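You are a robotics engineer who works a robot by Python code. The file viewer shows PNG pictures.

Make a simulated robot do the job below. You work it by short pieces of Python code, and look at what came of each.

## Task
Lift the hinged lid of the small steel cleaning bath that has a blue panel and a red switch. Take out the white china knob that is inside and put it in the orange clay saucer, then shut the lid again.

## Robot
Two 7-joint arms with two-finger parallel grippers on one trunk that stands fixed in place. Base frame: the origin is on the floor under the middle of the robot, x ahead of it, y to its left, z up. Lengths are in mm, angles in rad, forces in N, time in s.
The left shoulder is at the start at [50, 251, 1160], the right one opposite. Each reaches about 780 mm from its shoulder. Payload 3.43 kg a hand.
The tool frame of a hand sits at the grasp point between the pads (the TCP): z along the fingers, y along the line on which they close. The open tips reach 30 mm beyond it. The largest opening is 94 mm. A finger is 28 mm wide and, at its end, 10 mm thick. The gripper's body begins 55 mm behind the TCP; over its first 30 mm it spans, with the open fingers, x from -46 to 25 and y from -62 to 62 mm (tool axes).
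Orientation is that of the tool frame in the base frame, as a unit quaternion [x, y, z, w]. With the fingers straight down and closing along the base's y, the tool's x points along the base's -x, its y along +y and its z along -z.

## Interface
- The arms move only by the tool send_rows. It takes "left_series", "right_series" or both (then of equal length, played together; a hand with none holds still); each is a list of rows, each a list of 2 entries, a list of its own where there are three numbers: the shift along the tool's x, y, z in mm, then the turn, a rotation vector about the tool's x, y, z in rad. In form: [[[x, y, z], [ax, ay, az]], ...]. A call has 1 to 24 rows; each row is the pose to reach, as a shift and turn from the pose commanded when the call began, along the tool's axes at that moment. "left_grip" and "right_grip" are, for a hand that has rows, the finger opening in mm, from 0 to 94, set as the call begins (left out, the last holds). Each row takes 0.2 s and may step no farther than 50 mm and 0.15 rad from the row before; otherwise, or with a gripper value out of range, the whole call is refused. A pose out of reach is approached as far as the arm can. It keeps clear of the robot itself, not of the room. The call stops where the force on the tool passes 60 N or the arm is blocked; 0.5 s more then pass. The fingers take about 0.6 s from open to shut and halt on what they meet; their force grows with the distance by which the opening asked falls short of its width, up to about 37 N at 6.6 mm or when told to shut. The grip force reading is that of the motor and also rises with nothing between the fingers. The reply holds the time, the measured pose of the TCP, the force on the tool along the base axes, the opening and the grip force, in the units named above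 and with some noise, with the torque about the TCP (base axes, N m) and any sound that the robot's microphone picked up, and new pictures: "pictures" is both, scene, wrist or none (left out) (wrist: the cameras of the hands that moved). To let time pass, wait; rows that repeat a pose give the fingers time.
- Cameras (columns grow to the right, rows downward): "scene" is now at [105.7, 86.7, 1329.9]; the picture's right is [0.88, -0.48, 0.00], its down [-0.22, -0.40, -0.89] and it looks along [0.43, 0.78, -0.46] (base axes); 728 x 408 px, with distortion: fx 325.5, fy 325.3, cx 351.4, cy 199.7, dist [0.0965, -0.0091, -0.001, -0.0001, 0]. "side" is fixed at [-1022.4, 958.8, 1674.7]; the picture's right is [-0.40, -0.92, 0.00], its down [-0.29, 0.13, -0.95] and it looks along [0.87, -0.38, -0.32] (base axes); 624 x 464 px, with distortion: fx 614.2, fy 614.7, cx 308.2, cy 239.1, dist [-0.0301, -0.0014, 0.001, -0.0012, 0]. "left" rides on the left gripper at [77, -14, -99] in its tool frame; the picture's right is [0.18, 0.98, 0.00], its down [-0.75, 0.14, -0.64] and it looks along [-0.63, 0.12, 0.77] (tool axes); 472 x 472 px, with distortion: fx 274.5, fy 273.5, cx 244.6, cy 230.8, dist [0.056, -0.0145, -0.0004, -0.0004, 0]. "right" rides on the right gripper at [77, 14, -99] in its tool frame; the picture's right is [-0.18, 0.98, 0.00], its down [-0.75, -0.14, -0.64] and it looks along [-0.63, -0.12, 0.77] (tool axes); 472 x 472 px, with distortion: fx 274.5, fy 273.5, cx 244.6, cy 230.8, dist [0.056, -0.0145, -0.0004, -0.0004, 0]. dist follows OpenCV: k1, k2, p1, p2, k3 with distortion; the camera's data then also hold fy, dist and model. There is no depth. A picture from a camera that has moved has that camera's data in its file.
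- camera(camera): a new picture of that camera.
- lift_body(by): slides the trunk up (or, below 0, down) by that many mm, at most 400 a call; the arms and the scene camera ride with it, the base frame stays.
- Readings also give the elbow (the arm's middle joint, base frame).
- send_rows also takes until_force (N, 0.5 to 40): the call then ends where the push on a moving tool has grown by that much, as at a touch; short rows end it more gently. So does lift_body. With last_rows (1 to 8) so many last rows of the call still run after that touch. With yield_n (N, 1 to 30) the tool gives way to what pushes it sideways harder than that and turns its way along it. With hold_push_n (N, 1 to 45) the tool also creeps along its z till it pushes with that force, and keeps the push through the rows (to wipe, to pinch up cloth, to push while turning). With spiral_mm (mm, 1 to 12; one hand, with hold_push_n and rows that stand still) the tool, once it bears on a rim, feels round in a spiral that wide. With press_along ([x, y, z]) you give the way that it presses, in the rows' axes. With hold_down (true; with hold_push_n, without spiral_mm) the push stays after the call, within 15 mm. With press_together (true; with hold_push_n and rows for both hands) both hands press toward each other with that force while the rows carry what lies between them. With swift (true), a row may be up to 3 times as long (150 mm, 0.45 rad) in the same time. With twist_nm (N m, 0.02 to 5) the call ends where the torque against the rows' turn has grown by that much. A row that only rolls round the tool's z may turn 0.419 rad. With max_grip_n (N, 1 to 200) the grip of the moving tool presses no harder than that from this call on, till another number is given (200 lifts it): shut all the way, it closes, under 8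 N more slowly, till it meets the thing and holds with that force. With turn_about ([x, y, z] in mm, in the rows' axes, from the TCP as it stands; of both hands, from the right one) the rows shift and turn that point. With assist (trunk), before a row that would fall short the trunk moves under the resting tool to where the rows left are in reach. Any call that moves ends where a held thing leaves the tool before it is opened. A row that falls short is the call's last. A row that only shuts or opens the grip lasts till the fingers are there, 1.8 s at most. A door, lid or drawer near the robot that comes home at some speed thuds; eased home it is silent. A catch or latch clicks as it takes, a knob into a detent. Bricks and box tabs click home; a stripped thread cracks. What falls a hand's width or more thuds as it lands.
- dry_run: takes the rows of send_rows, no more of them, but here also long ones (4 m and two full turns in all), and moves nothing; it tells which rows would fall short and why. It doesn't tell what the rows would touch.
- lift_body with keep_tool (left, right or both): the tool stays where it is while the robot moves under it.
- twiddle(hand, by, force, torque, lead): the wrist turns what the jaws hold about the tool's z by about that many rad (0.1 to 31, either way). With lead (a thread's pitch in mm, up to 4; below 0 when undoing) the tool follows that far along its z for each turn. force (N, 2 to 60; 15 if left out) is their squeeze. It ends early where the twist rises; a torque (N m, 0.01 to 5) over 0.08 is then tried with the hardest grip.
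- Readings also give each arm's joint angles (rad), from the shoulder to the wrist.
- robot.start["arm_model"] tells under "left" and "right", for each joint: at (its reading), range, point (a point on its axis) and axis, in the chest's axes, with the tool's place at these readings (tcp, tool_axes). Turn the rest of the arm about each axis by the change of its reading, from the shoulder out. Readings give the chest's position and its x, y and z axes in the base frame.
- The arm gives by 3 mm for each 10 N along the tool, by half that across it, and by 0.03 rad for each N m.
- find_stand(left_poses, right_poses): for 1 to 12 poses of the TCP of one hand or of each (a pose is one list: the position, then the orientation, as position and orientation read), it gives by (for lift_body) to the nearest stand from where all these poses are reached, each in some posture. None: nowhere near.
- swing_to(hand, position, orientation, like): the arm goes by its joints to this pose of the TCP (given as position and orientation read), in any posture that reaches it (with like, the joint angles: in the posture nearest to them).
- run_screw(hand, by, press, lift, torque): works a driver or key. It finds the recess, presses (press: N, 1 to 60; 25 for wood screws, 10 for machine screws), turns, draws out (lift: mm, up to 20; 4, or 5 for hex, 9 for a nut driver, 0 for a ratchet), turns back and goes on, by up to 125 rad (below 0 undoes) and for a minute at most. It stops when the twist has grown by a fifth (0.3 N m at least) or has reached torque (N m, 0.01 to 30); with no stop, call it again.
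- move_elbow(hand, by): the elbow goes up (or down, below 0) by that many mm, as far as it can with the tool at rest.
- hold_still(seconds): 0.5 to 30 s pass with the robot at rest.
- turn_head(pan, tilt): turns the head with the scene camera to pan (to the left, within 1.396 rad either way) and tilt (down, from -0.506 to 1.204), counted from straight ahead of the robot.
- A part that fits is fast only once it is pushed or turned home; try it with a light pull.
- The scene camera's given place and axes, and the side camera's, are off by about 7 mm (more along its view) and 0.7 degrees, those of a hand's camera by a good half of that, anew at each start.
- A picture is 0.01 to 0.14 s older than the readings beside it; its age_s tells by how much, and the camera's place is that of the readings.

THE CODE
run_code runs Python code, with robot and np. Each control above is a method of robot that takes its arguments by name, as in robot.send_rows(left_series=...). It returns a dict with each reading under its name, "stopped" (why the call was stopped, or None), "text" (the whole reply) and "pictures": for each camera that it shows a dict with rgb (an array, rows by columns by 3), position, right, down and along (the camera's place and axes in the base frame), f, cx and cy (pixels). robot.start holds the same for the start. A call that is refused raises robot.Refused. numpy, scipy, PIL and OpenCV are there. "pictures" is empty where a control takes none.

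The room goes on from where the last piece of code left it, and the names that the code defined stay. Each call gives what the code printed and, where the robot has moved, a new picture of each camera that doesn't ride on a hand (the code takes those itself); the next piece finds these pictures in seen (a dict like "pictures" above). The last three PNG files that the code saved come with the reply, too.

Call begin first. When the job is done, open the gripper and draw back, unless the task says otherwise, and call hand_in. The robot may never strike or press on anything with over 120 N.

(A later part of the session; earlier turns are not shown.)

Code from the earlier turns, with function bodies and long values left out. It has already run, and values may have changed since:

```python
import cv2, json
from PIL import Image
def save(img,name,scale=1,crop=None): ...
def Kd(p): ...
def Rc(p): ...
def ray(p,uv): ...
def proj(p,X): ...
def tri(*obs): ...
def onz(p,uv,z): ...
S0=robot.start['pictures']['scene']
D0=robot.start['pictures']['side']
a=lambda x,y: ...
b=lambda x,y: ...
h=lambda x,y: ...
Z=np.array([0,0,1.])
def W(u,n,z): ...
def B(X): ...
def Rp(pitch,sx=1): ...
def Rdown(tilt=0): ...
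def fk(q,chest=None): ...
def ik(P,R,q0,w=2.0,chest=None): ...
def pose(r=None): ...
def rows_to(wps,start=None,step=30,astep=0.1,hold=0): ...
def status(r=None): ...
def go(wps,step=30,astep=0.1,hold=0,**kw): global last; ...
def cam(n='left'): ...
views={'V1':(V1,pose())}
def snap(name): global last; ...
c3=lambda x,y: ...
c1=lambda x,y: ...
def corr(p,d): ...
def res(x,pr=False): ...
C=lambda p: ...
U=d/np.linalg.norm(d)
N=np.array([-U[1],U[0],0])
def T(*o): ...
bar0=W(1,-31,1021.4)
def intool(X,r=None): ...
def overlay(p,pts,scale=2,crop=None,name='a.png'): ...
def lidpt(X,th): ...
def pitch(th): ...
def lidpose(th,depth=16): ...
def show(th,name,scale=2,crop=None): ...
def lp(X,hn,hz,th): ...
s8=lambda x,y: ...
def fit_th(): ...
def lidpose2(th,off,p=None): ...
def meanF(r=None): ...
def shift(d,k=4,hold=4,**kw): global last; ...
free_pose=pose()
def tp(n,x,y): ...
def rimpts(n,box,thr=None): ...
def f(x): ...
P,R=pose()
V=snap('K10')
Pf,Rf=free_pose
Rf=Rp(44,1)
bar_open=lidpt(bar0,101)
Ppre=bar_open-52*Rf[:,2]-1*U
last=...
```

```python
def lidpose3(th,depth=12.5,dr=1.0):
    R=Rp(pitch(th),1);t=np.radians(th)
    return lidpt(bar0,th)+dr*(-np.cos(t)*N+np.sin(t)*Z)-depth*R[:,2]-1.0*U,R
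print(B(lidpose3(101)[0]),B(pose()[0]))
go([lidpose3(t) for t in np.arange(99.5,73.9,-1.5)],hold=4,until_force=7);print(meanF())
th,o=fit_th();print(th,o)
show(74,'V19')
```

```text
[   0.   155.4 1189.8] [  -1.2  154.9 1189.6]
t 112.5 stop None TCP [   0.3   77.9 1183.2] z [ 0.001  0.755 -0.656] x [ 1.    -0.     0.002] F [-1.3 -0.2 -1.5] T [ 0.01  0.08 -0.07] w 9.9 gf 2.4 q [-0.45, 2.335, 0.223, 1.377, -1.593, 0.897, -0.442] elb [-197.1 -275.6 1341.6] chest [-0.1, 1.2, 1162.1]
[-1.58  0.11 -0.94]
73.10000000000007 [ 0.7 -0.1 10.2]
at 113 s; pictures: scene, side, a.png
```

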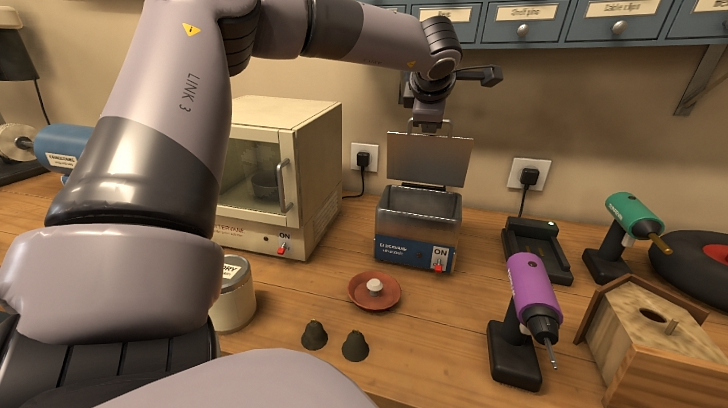

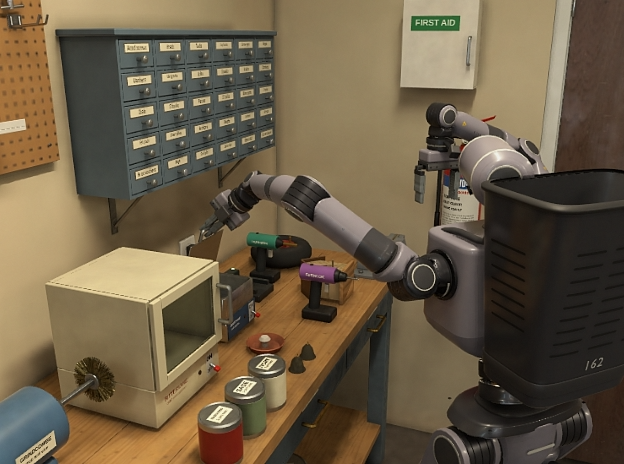

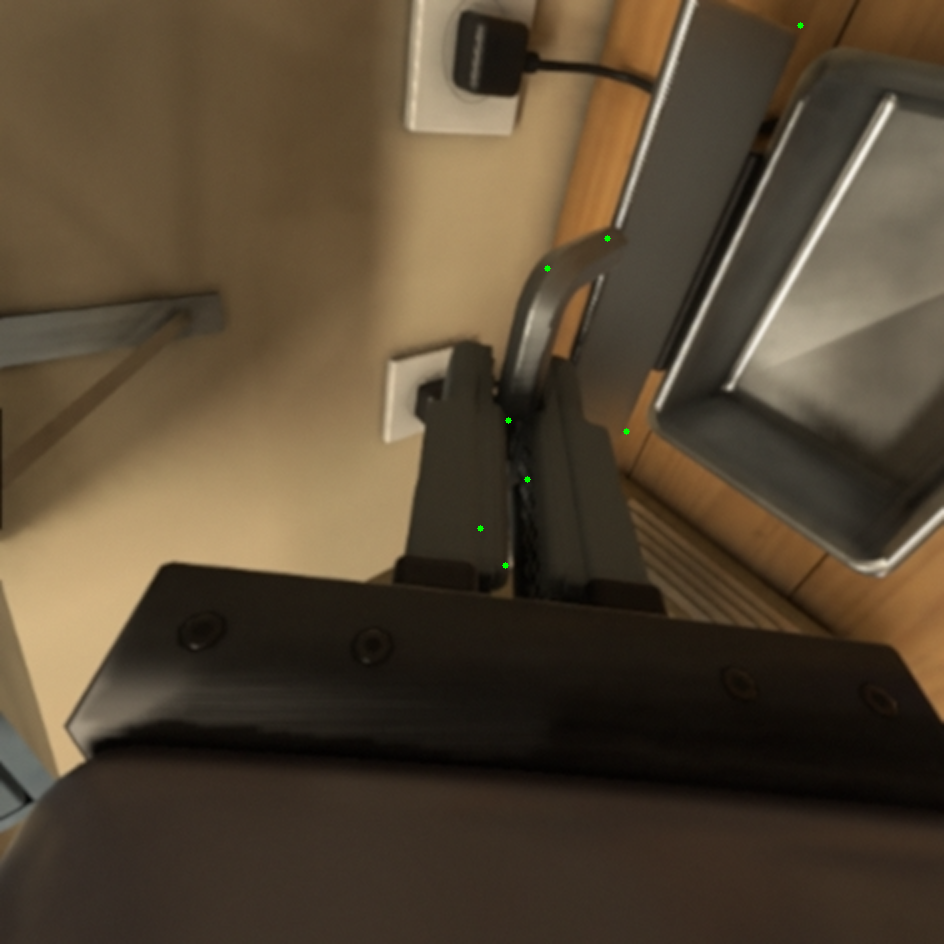

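```python
last=robot.send_rows(left_series=[[[0,0,0],[0,0,0]]]*4,left_grip=14);status()
go([lidpose3(t,14,0.5) for t in np.arange(71,37.9,-1.5)],hold=0,until_force=7)
if not last['stopped']:
    go([lidpose3(t,15,0) for t in np.arange(36.5,7.9,-1.5)],hold=4,until_force=7);print(meanF())
th,o=fit_th();print(th,o)
show(th,'V20')
```

```text
t 113.5 stop None TCP [   0.4   79.5 1185.2] z [ 0.001  0.755 -0.656] x [ 1.    -0.     0.002] F [-0.3 -0.1  0.5] T [ 0.01  0.01 -0.01] w 14.2 gf 0.0 q [-0.452, 2.337, 0.223, 1.375, -1.593, 0.897, -0.442] elb [-197.1 -275.6 1341.6] chest [0.0, 0.9, 1162.1]
t 118.7 stop None TCP [   0.6   -8.  1129.3] z [ 0.002  0.843 -0.538] x [ 1.    -0.     0.003] F [-0.1 -0.1 -0.7] T [-0.02 -0.01 -0.01] w 14.2 gf 0.0 q [-0.25, 2.295, 0.038, 1.948, -2.128, 0.974, 0.204] elb [-231.5 -293.8 1348.5] chest [0.0, 0.9, 1162.1]
t 123.7 stop None TCP [  -0.4  -41.2 1051.8] z [ 0.     0.897 -0.442] x [ 1.    -0.001 -0.002] F [ 0.4 -1.  -1.1] T [-0.01 -0.04  0.  ] w 14.3 gf 0.7 q [-0.457, 2.208, 0.051, 2.147, -2.557, 1.182, 0.59] elb [-225.3 -263.  1310.9] chest [0.1, 1.1, 1162.1]
[-0.1   0.2  -0.73]
8.60000000000001 [ 1.4  0.  13.6]
at 124 s; pictures: scene, side, a.png
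```

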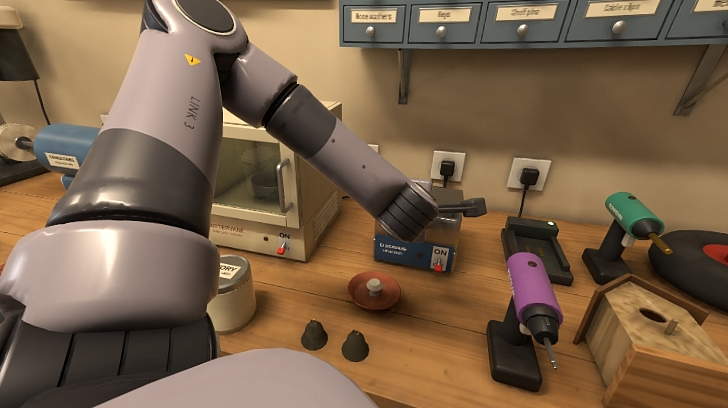

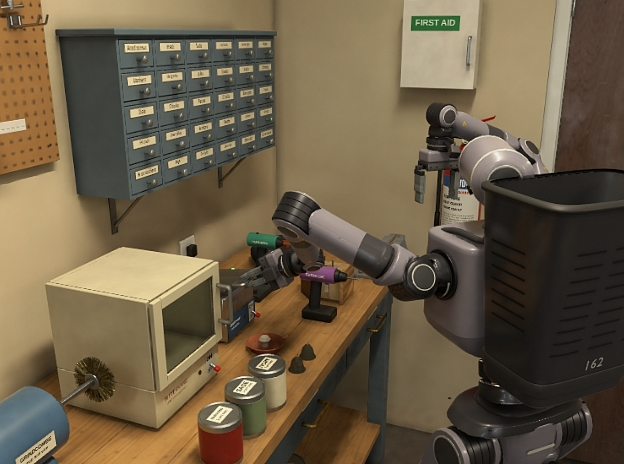

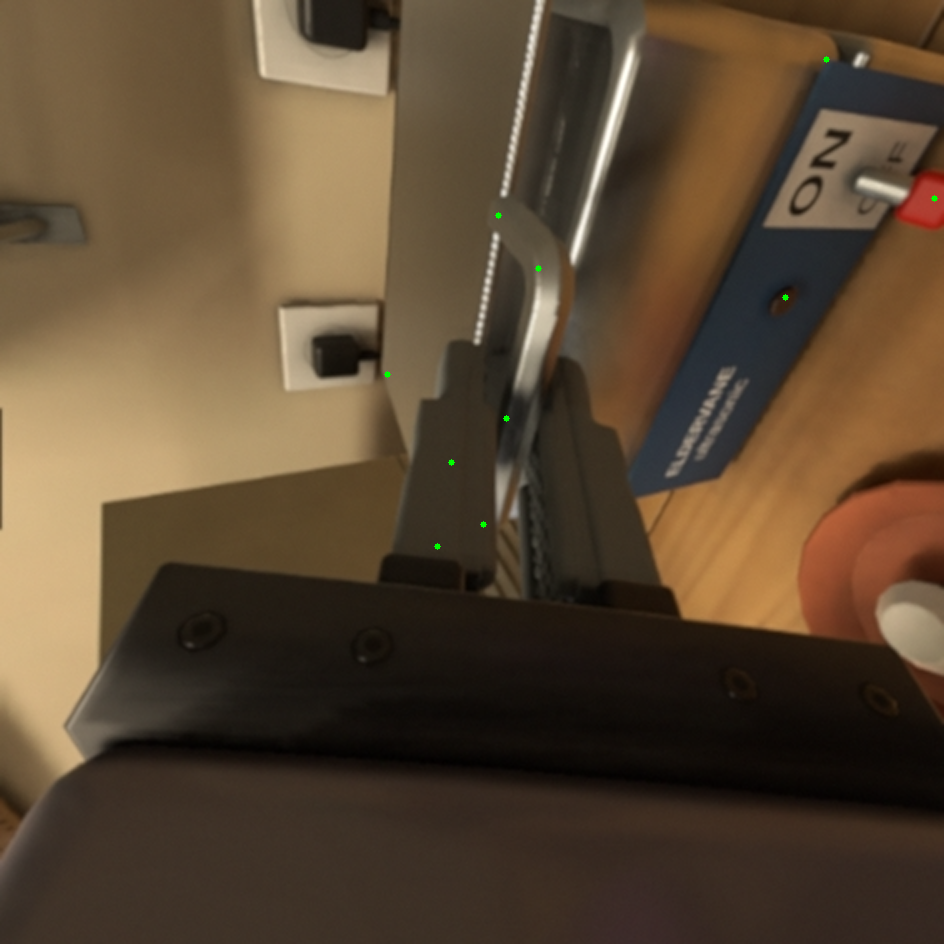

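```python
go([lidpose3(t,15,0) for t in np.arange(7.5,-1.6,-.5)],hold=3,until_force=3.5)
last=robot.hold_still(seconds=.8);print(meanF(),intool(bar0))
show(0,'V21')
```

```text
t 128.3 stop None TCP [  -0.8  -46.6 1023.2] z [-0.007  0.911 -0.412] x [ 1.     0.007 -0.   ] F [0.8 0.8 3.1] T [ 0.04 -0.04  0.02] w 14.5 gf 1.1 q [-0.59, 2.21, 0.08, 2.147, -2.66, 1.243, 0.703] elb [-209.4 -251.1 1299.3] chest [-0.8, 0.8, 1160.1]
[0.6  0.97 2.51] [ 1.9 -4.8 15. ]
at 129 s; pictures: scene, side, a.png
```

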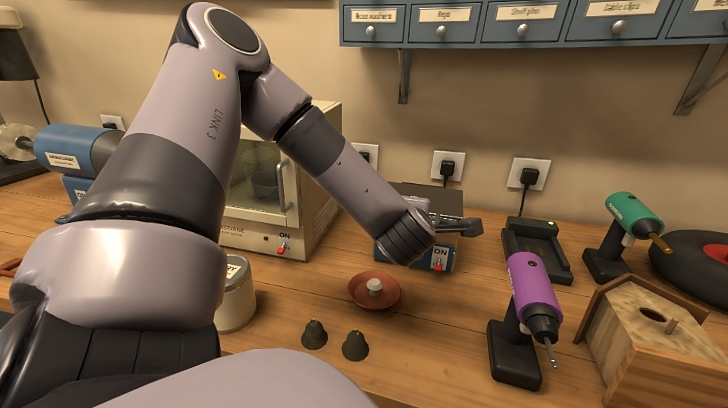

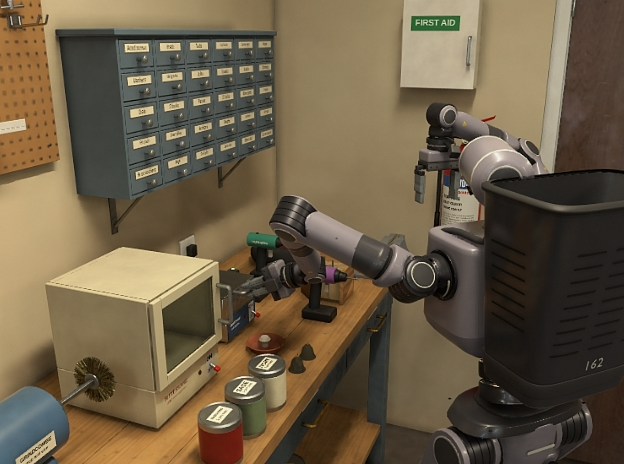

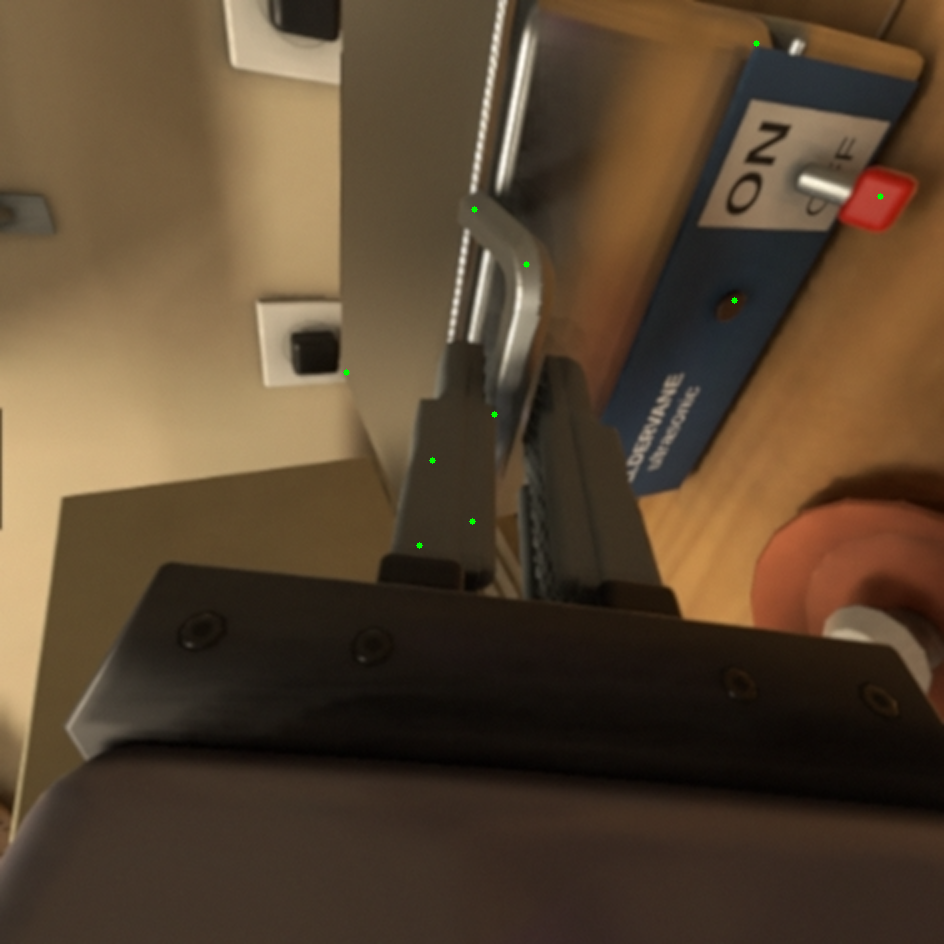

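```python
last=robot.send_rows(left_series=[[[0,-1,0],[0,0,0]]]+[[[0,-2.5,0],[0,0,0]]]*5,left_grip=32);status()
last=robot.send_rows(left_series=[[[0,0,-5*i],[0,0,0]] for i in range(1,10)],until_force=4);status()
if not last['stopped']:
    go([(W(0,-100,1095),Rp(40,1))],step=12,astep=.05,hold=3)
    last=robot.send_rows(left_series=[[[0,0,0],[0,0,0]]]*5,left_grip=94);status()
    V=snap('V22')
    Image.fromarray(cv2.resize(np.hstack([views['V4'][0]['rgb'],V['rgb']]),None,fx=1.6,fy=1.6,interpolation=cv2.INTER_CUBIC)).save('a.png')
```

```text
t 130.9 stop None TCP [  -0.3  -44.8 1025. ] z [-0.008  0.907 -0.421] x [1.    0.01  0.003] F [ 0.8 -0.2  0. ] T [0.02 0.01 0.01] w 31.3 gf 0.0 q [-0.574, 2.206, 0.075, 2.145, -2.648, 1.23, 0.689] elb [-209.6 -254.1 1299. ] chest [-0.7, 0.9, 1160.1]
t 133.1 stop None TCP [   0.1  -84.  1044.5] z [-0.008  0.907 -0.421] x [1.    0.01  0.003] F [-0.9 -0.2  0.1] T [0.02 0.01 0.  ] w 31.3 gf 0.1 q [-0.48, 2.217, 0.073, 2.297, -2.592, 1.339, 0.696] elb [-218.3 -262.7 1311.6] chest [-0.7, 0.9, 1160.1]
t 135.0 stop None TCP [  -0.9 -103.3 1095.3] z [-0.002  0.769 -0.64 ] x [ 1.    -0.001 -0.005] F [-0.8  0.2  0.4] T [ 0.01 -0.    0.04] w 31.3 gf 0.0 q [-0.143, 2.262, 0.049, 2.255, -2.056, 1.145, 0.307] elb [-249.7 -305.4 1346.4] chest [-0.8, 0.9, 1160.0]
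t 137.2 stop None TCP [  -0.9 -103.3 1095.1] z [-0.004  0.769 -0.639] x [ 1.    -0.002 -0.008] F [0.1 0.8 0.1] T [0.01 0.01 0.04] w 93.7 gf 0.1 q [-0.143, 2.262, 0.049, 2.255, -2.058, 1.145, 0.307] elb [-249.7 -305.4 1346.4] chest [-0.7, 0.9, 1160.0]
at 137 s; pictures: scene, side, a.png
```

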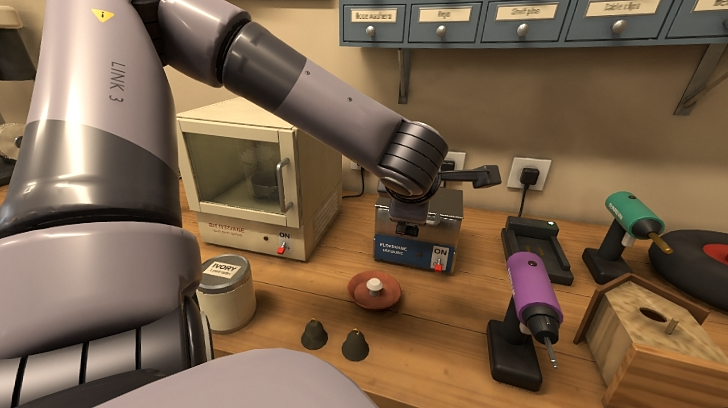

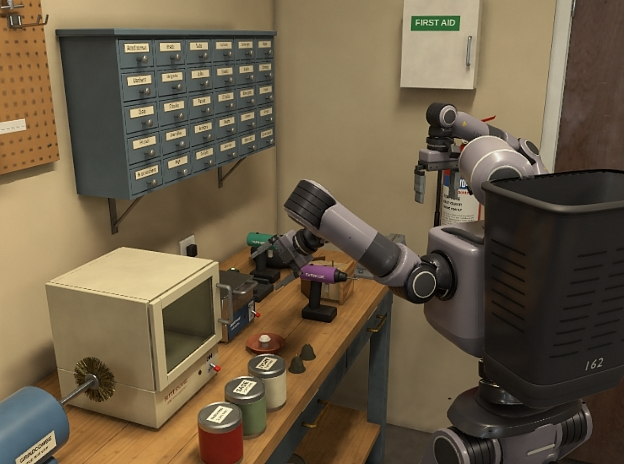

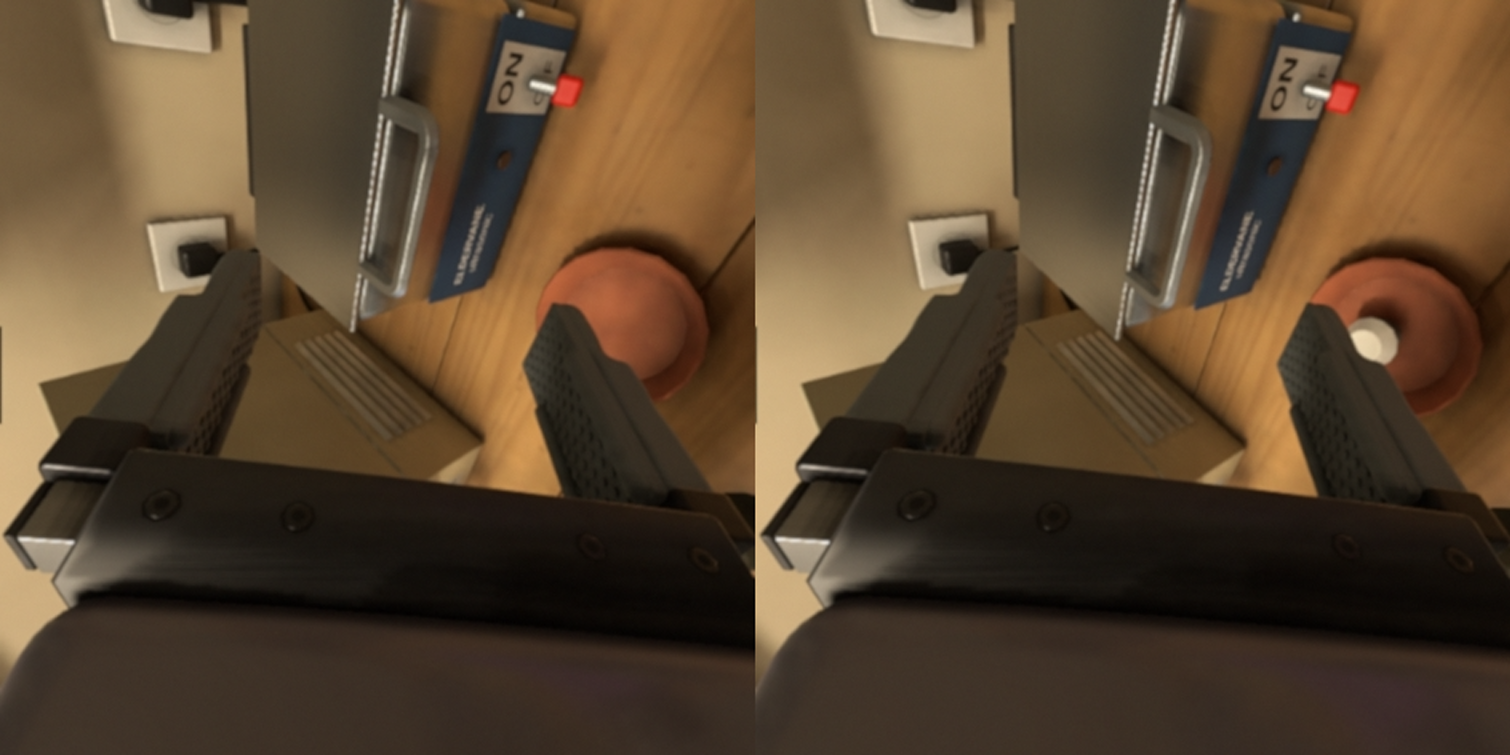

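```python
go([(W(-5,-130,1220),Rp(75,1))],step=18,astep=.07)
go([(np.array([300,345,1335.]),Rdown(0))],step=18,astep=.1,hold=2)
last=robot.hold_still(seconds=2);status()
sc=cam('scene')['rgb'];sd=cam('side')['rgb']
cr=lambda im:cv2.resize(im[160:380,290:500],None,fx=3.5,fy=3.5,interpolation=cv2.INTER_CUBIC)
Image.fromarray(np.hstack([cr(S0['rgb']),cr(sc)])).save('a.png')
df=np.abs(cv2.GaussianBlur(sd,(3,3),0).astype(int)-cv2.GaussianBlur(D0['rgb'],(3,3),0).astype(int))
save(np.clip(df*3,0,255).astype(np.uint8),'b.png',2)
```

```text
t 139.5 stop None TCP [  -6.  -126.4 1219.6] z [ 0.006  0.253 -0.967] x [ 1.    -0.006  0.004] F [ 1.6  0.4 -0.2] T [ 0.01 -0.04 -0.03] w 93.7 gf 0.0 q [-0.073, 2.318, 0.307, 1.67, -1.028, 1.525, -0.511] elb [-251.1 -329.5 1363.8] chest [-0.6, 0.9, 1160.0]
t 143.2 stop None TCP [ -12.  -260.8 1334.8] z [ 0.005  0.002 -1.   ] x [-0.004 -1.    -0.002] F [-0.7 -0.6 -0.2] T [-0.   -0.04  0.04] w 93.7 gf 0.1 q [-0.002, 2.388, 0.634, 1.532, -0.66, 2.012, -1.89] elb [-249.6 -352.2 1385.1] chest [-0.7, 1.1, 1160.3]
t 145.2 stop None TCP [ -11.8 -260.8 1334.6] z [ 0.006 -0.    -1.   ] x [ 0.001 -1.     0.   ] F [ 0.1  0.4 -0.4] T [ 0.01 -0.    0.01] w 93.7 gf 0.0 q [-0.002, 2.388, 0.634, 1.532, -0.66, 2.012, -1.888] elb [-249.5 -354.6 1384.4] chest [-0.7, 0.9, 1160.4]
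at 145 s; pictures: scene, side, a.png, b.png
```

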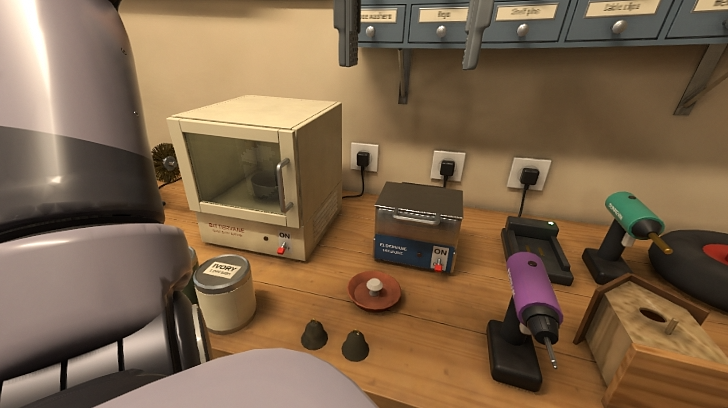

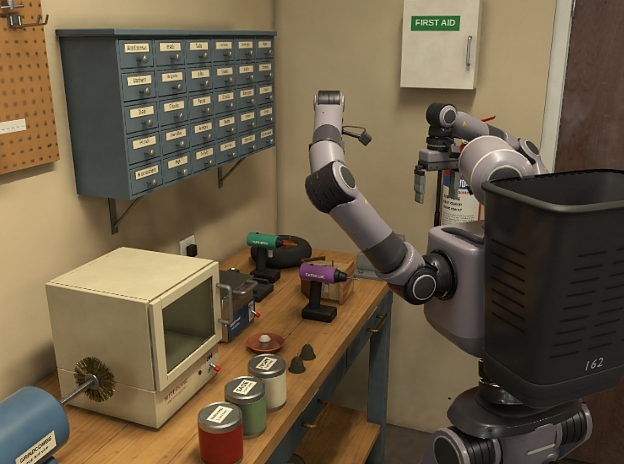

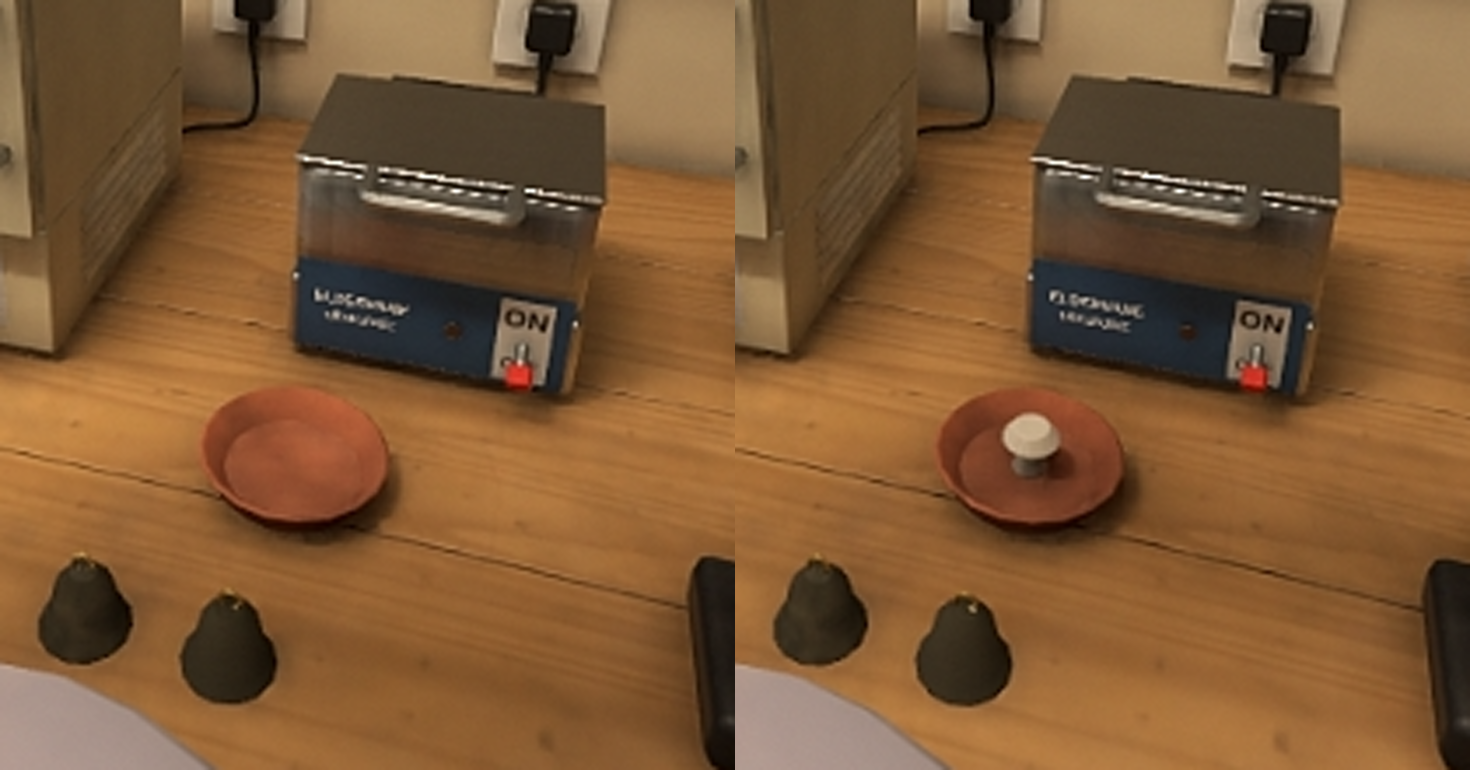

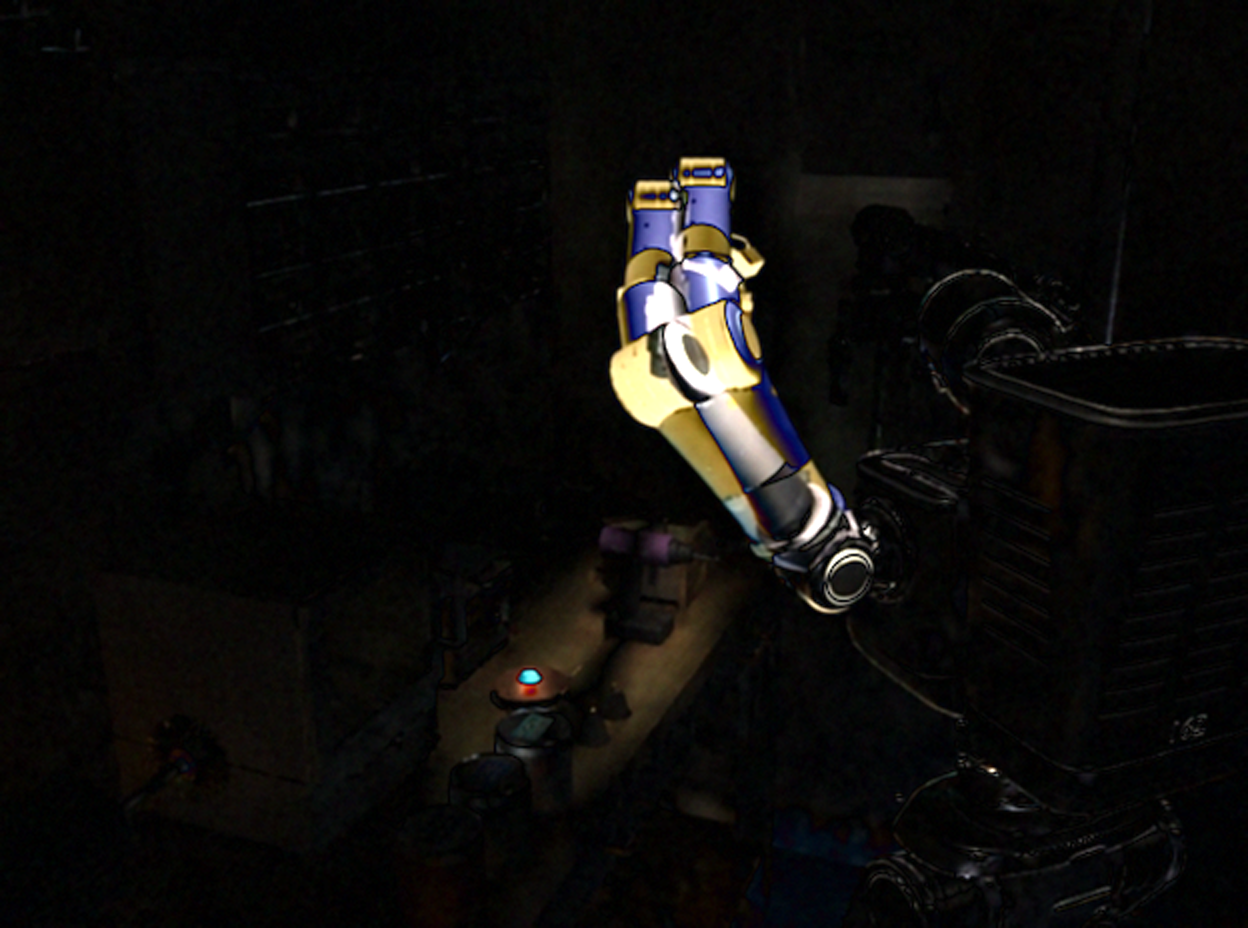

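Request:
hand_in()

```text
Handed in.
```

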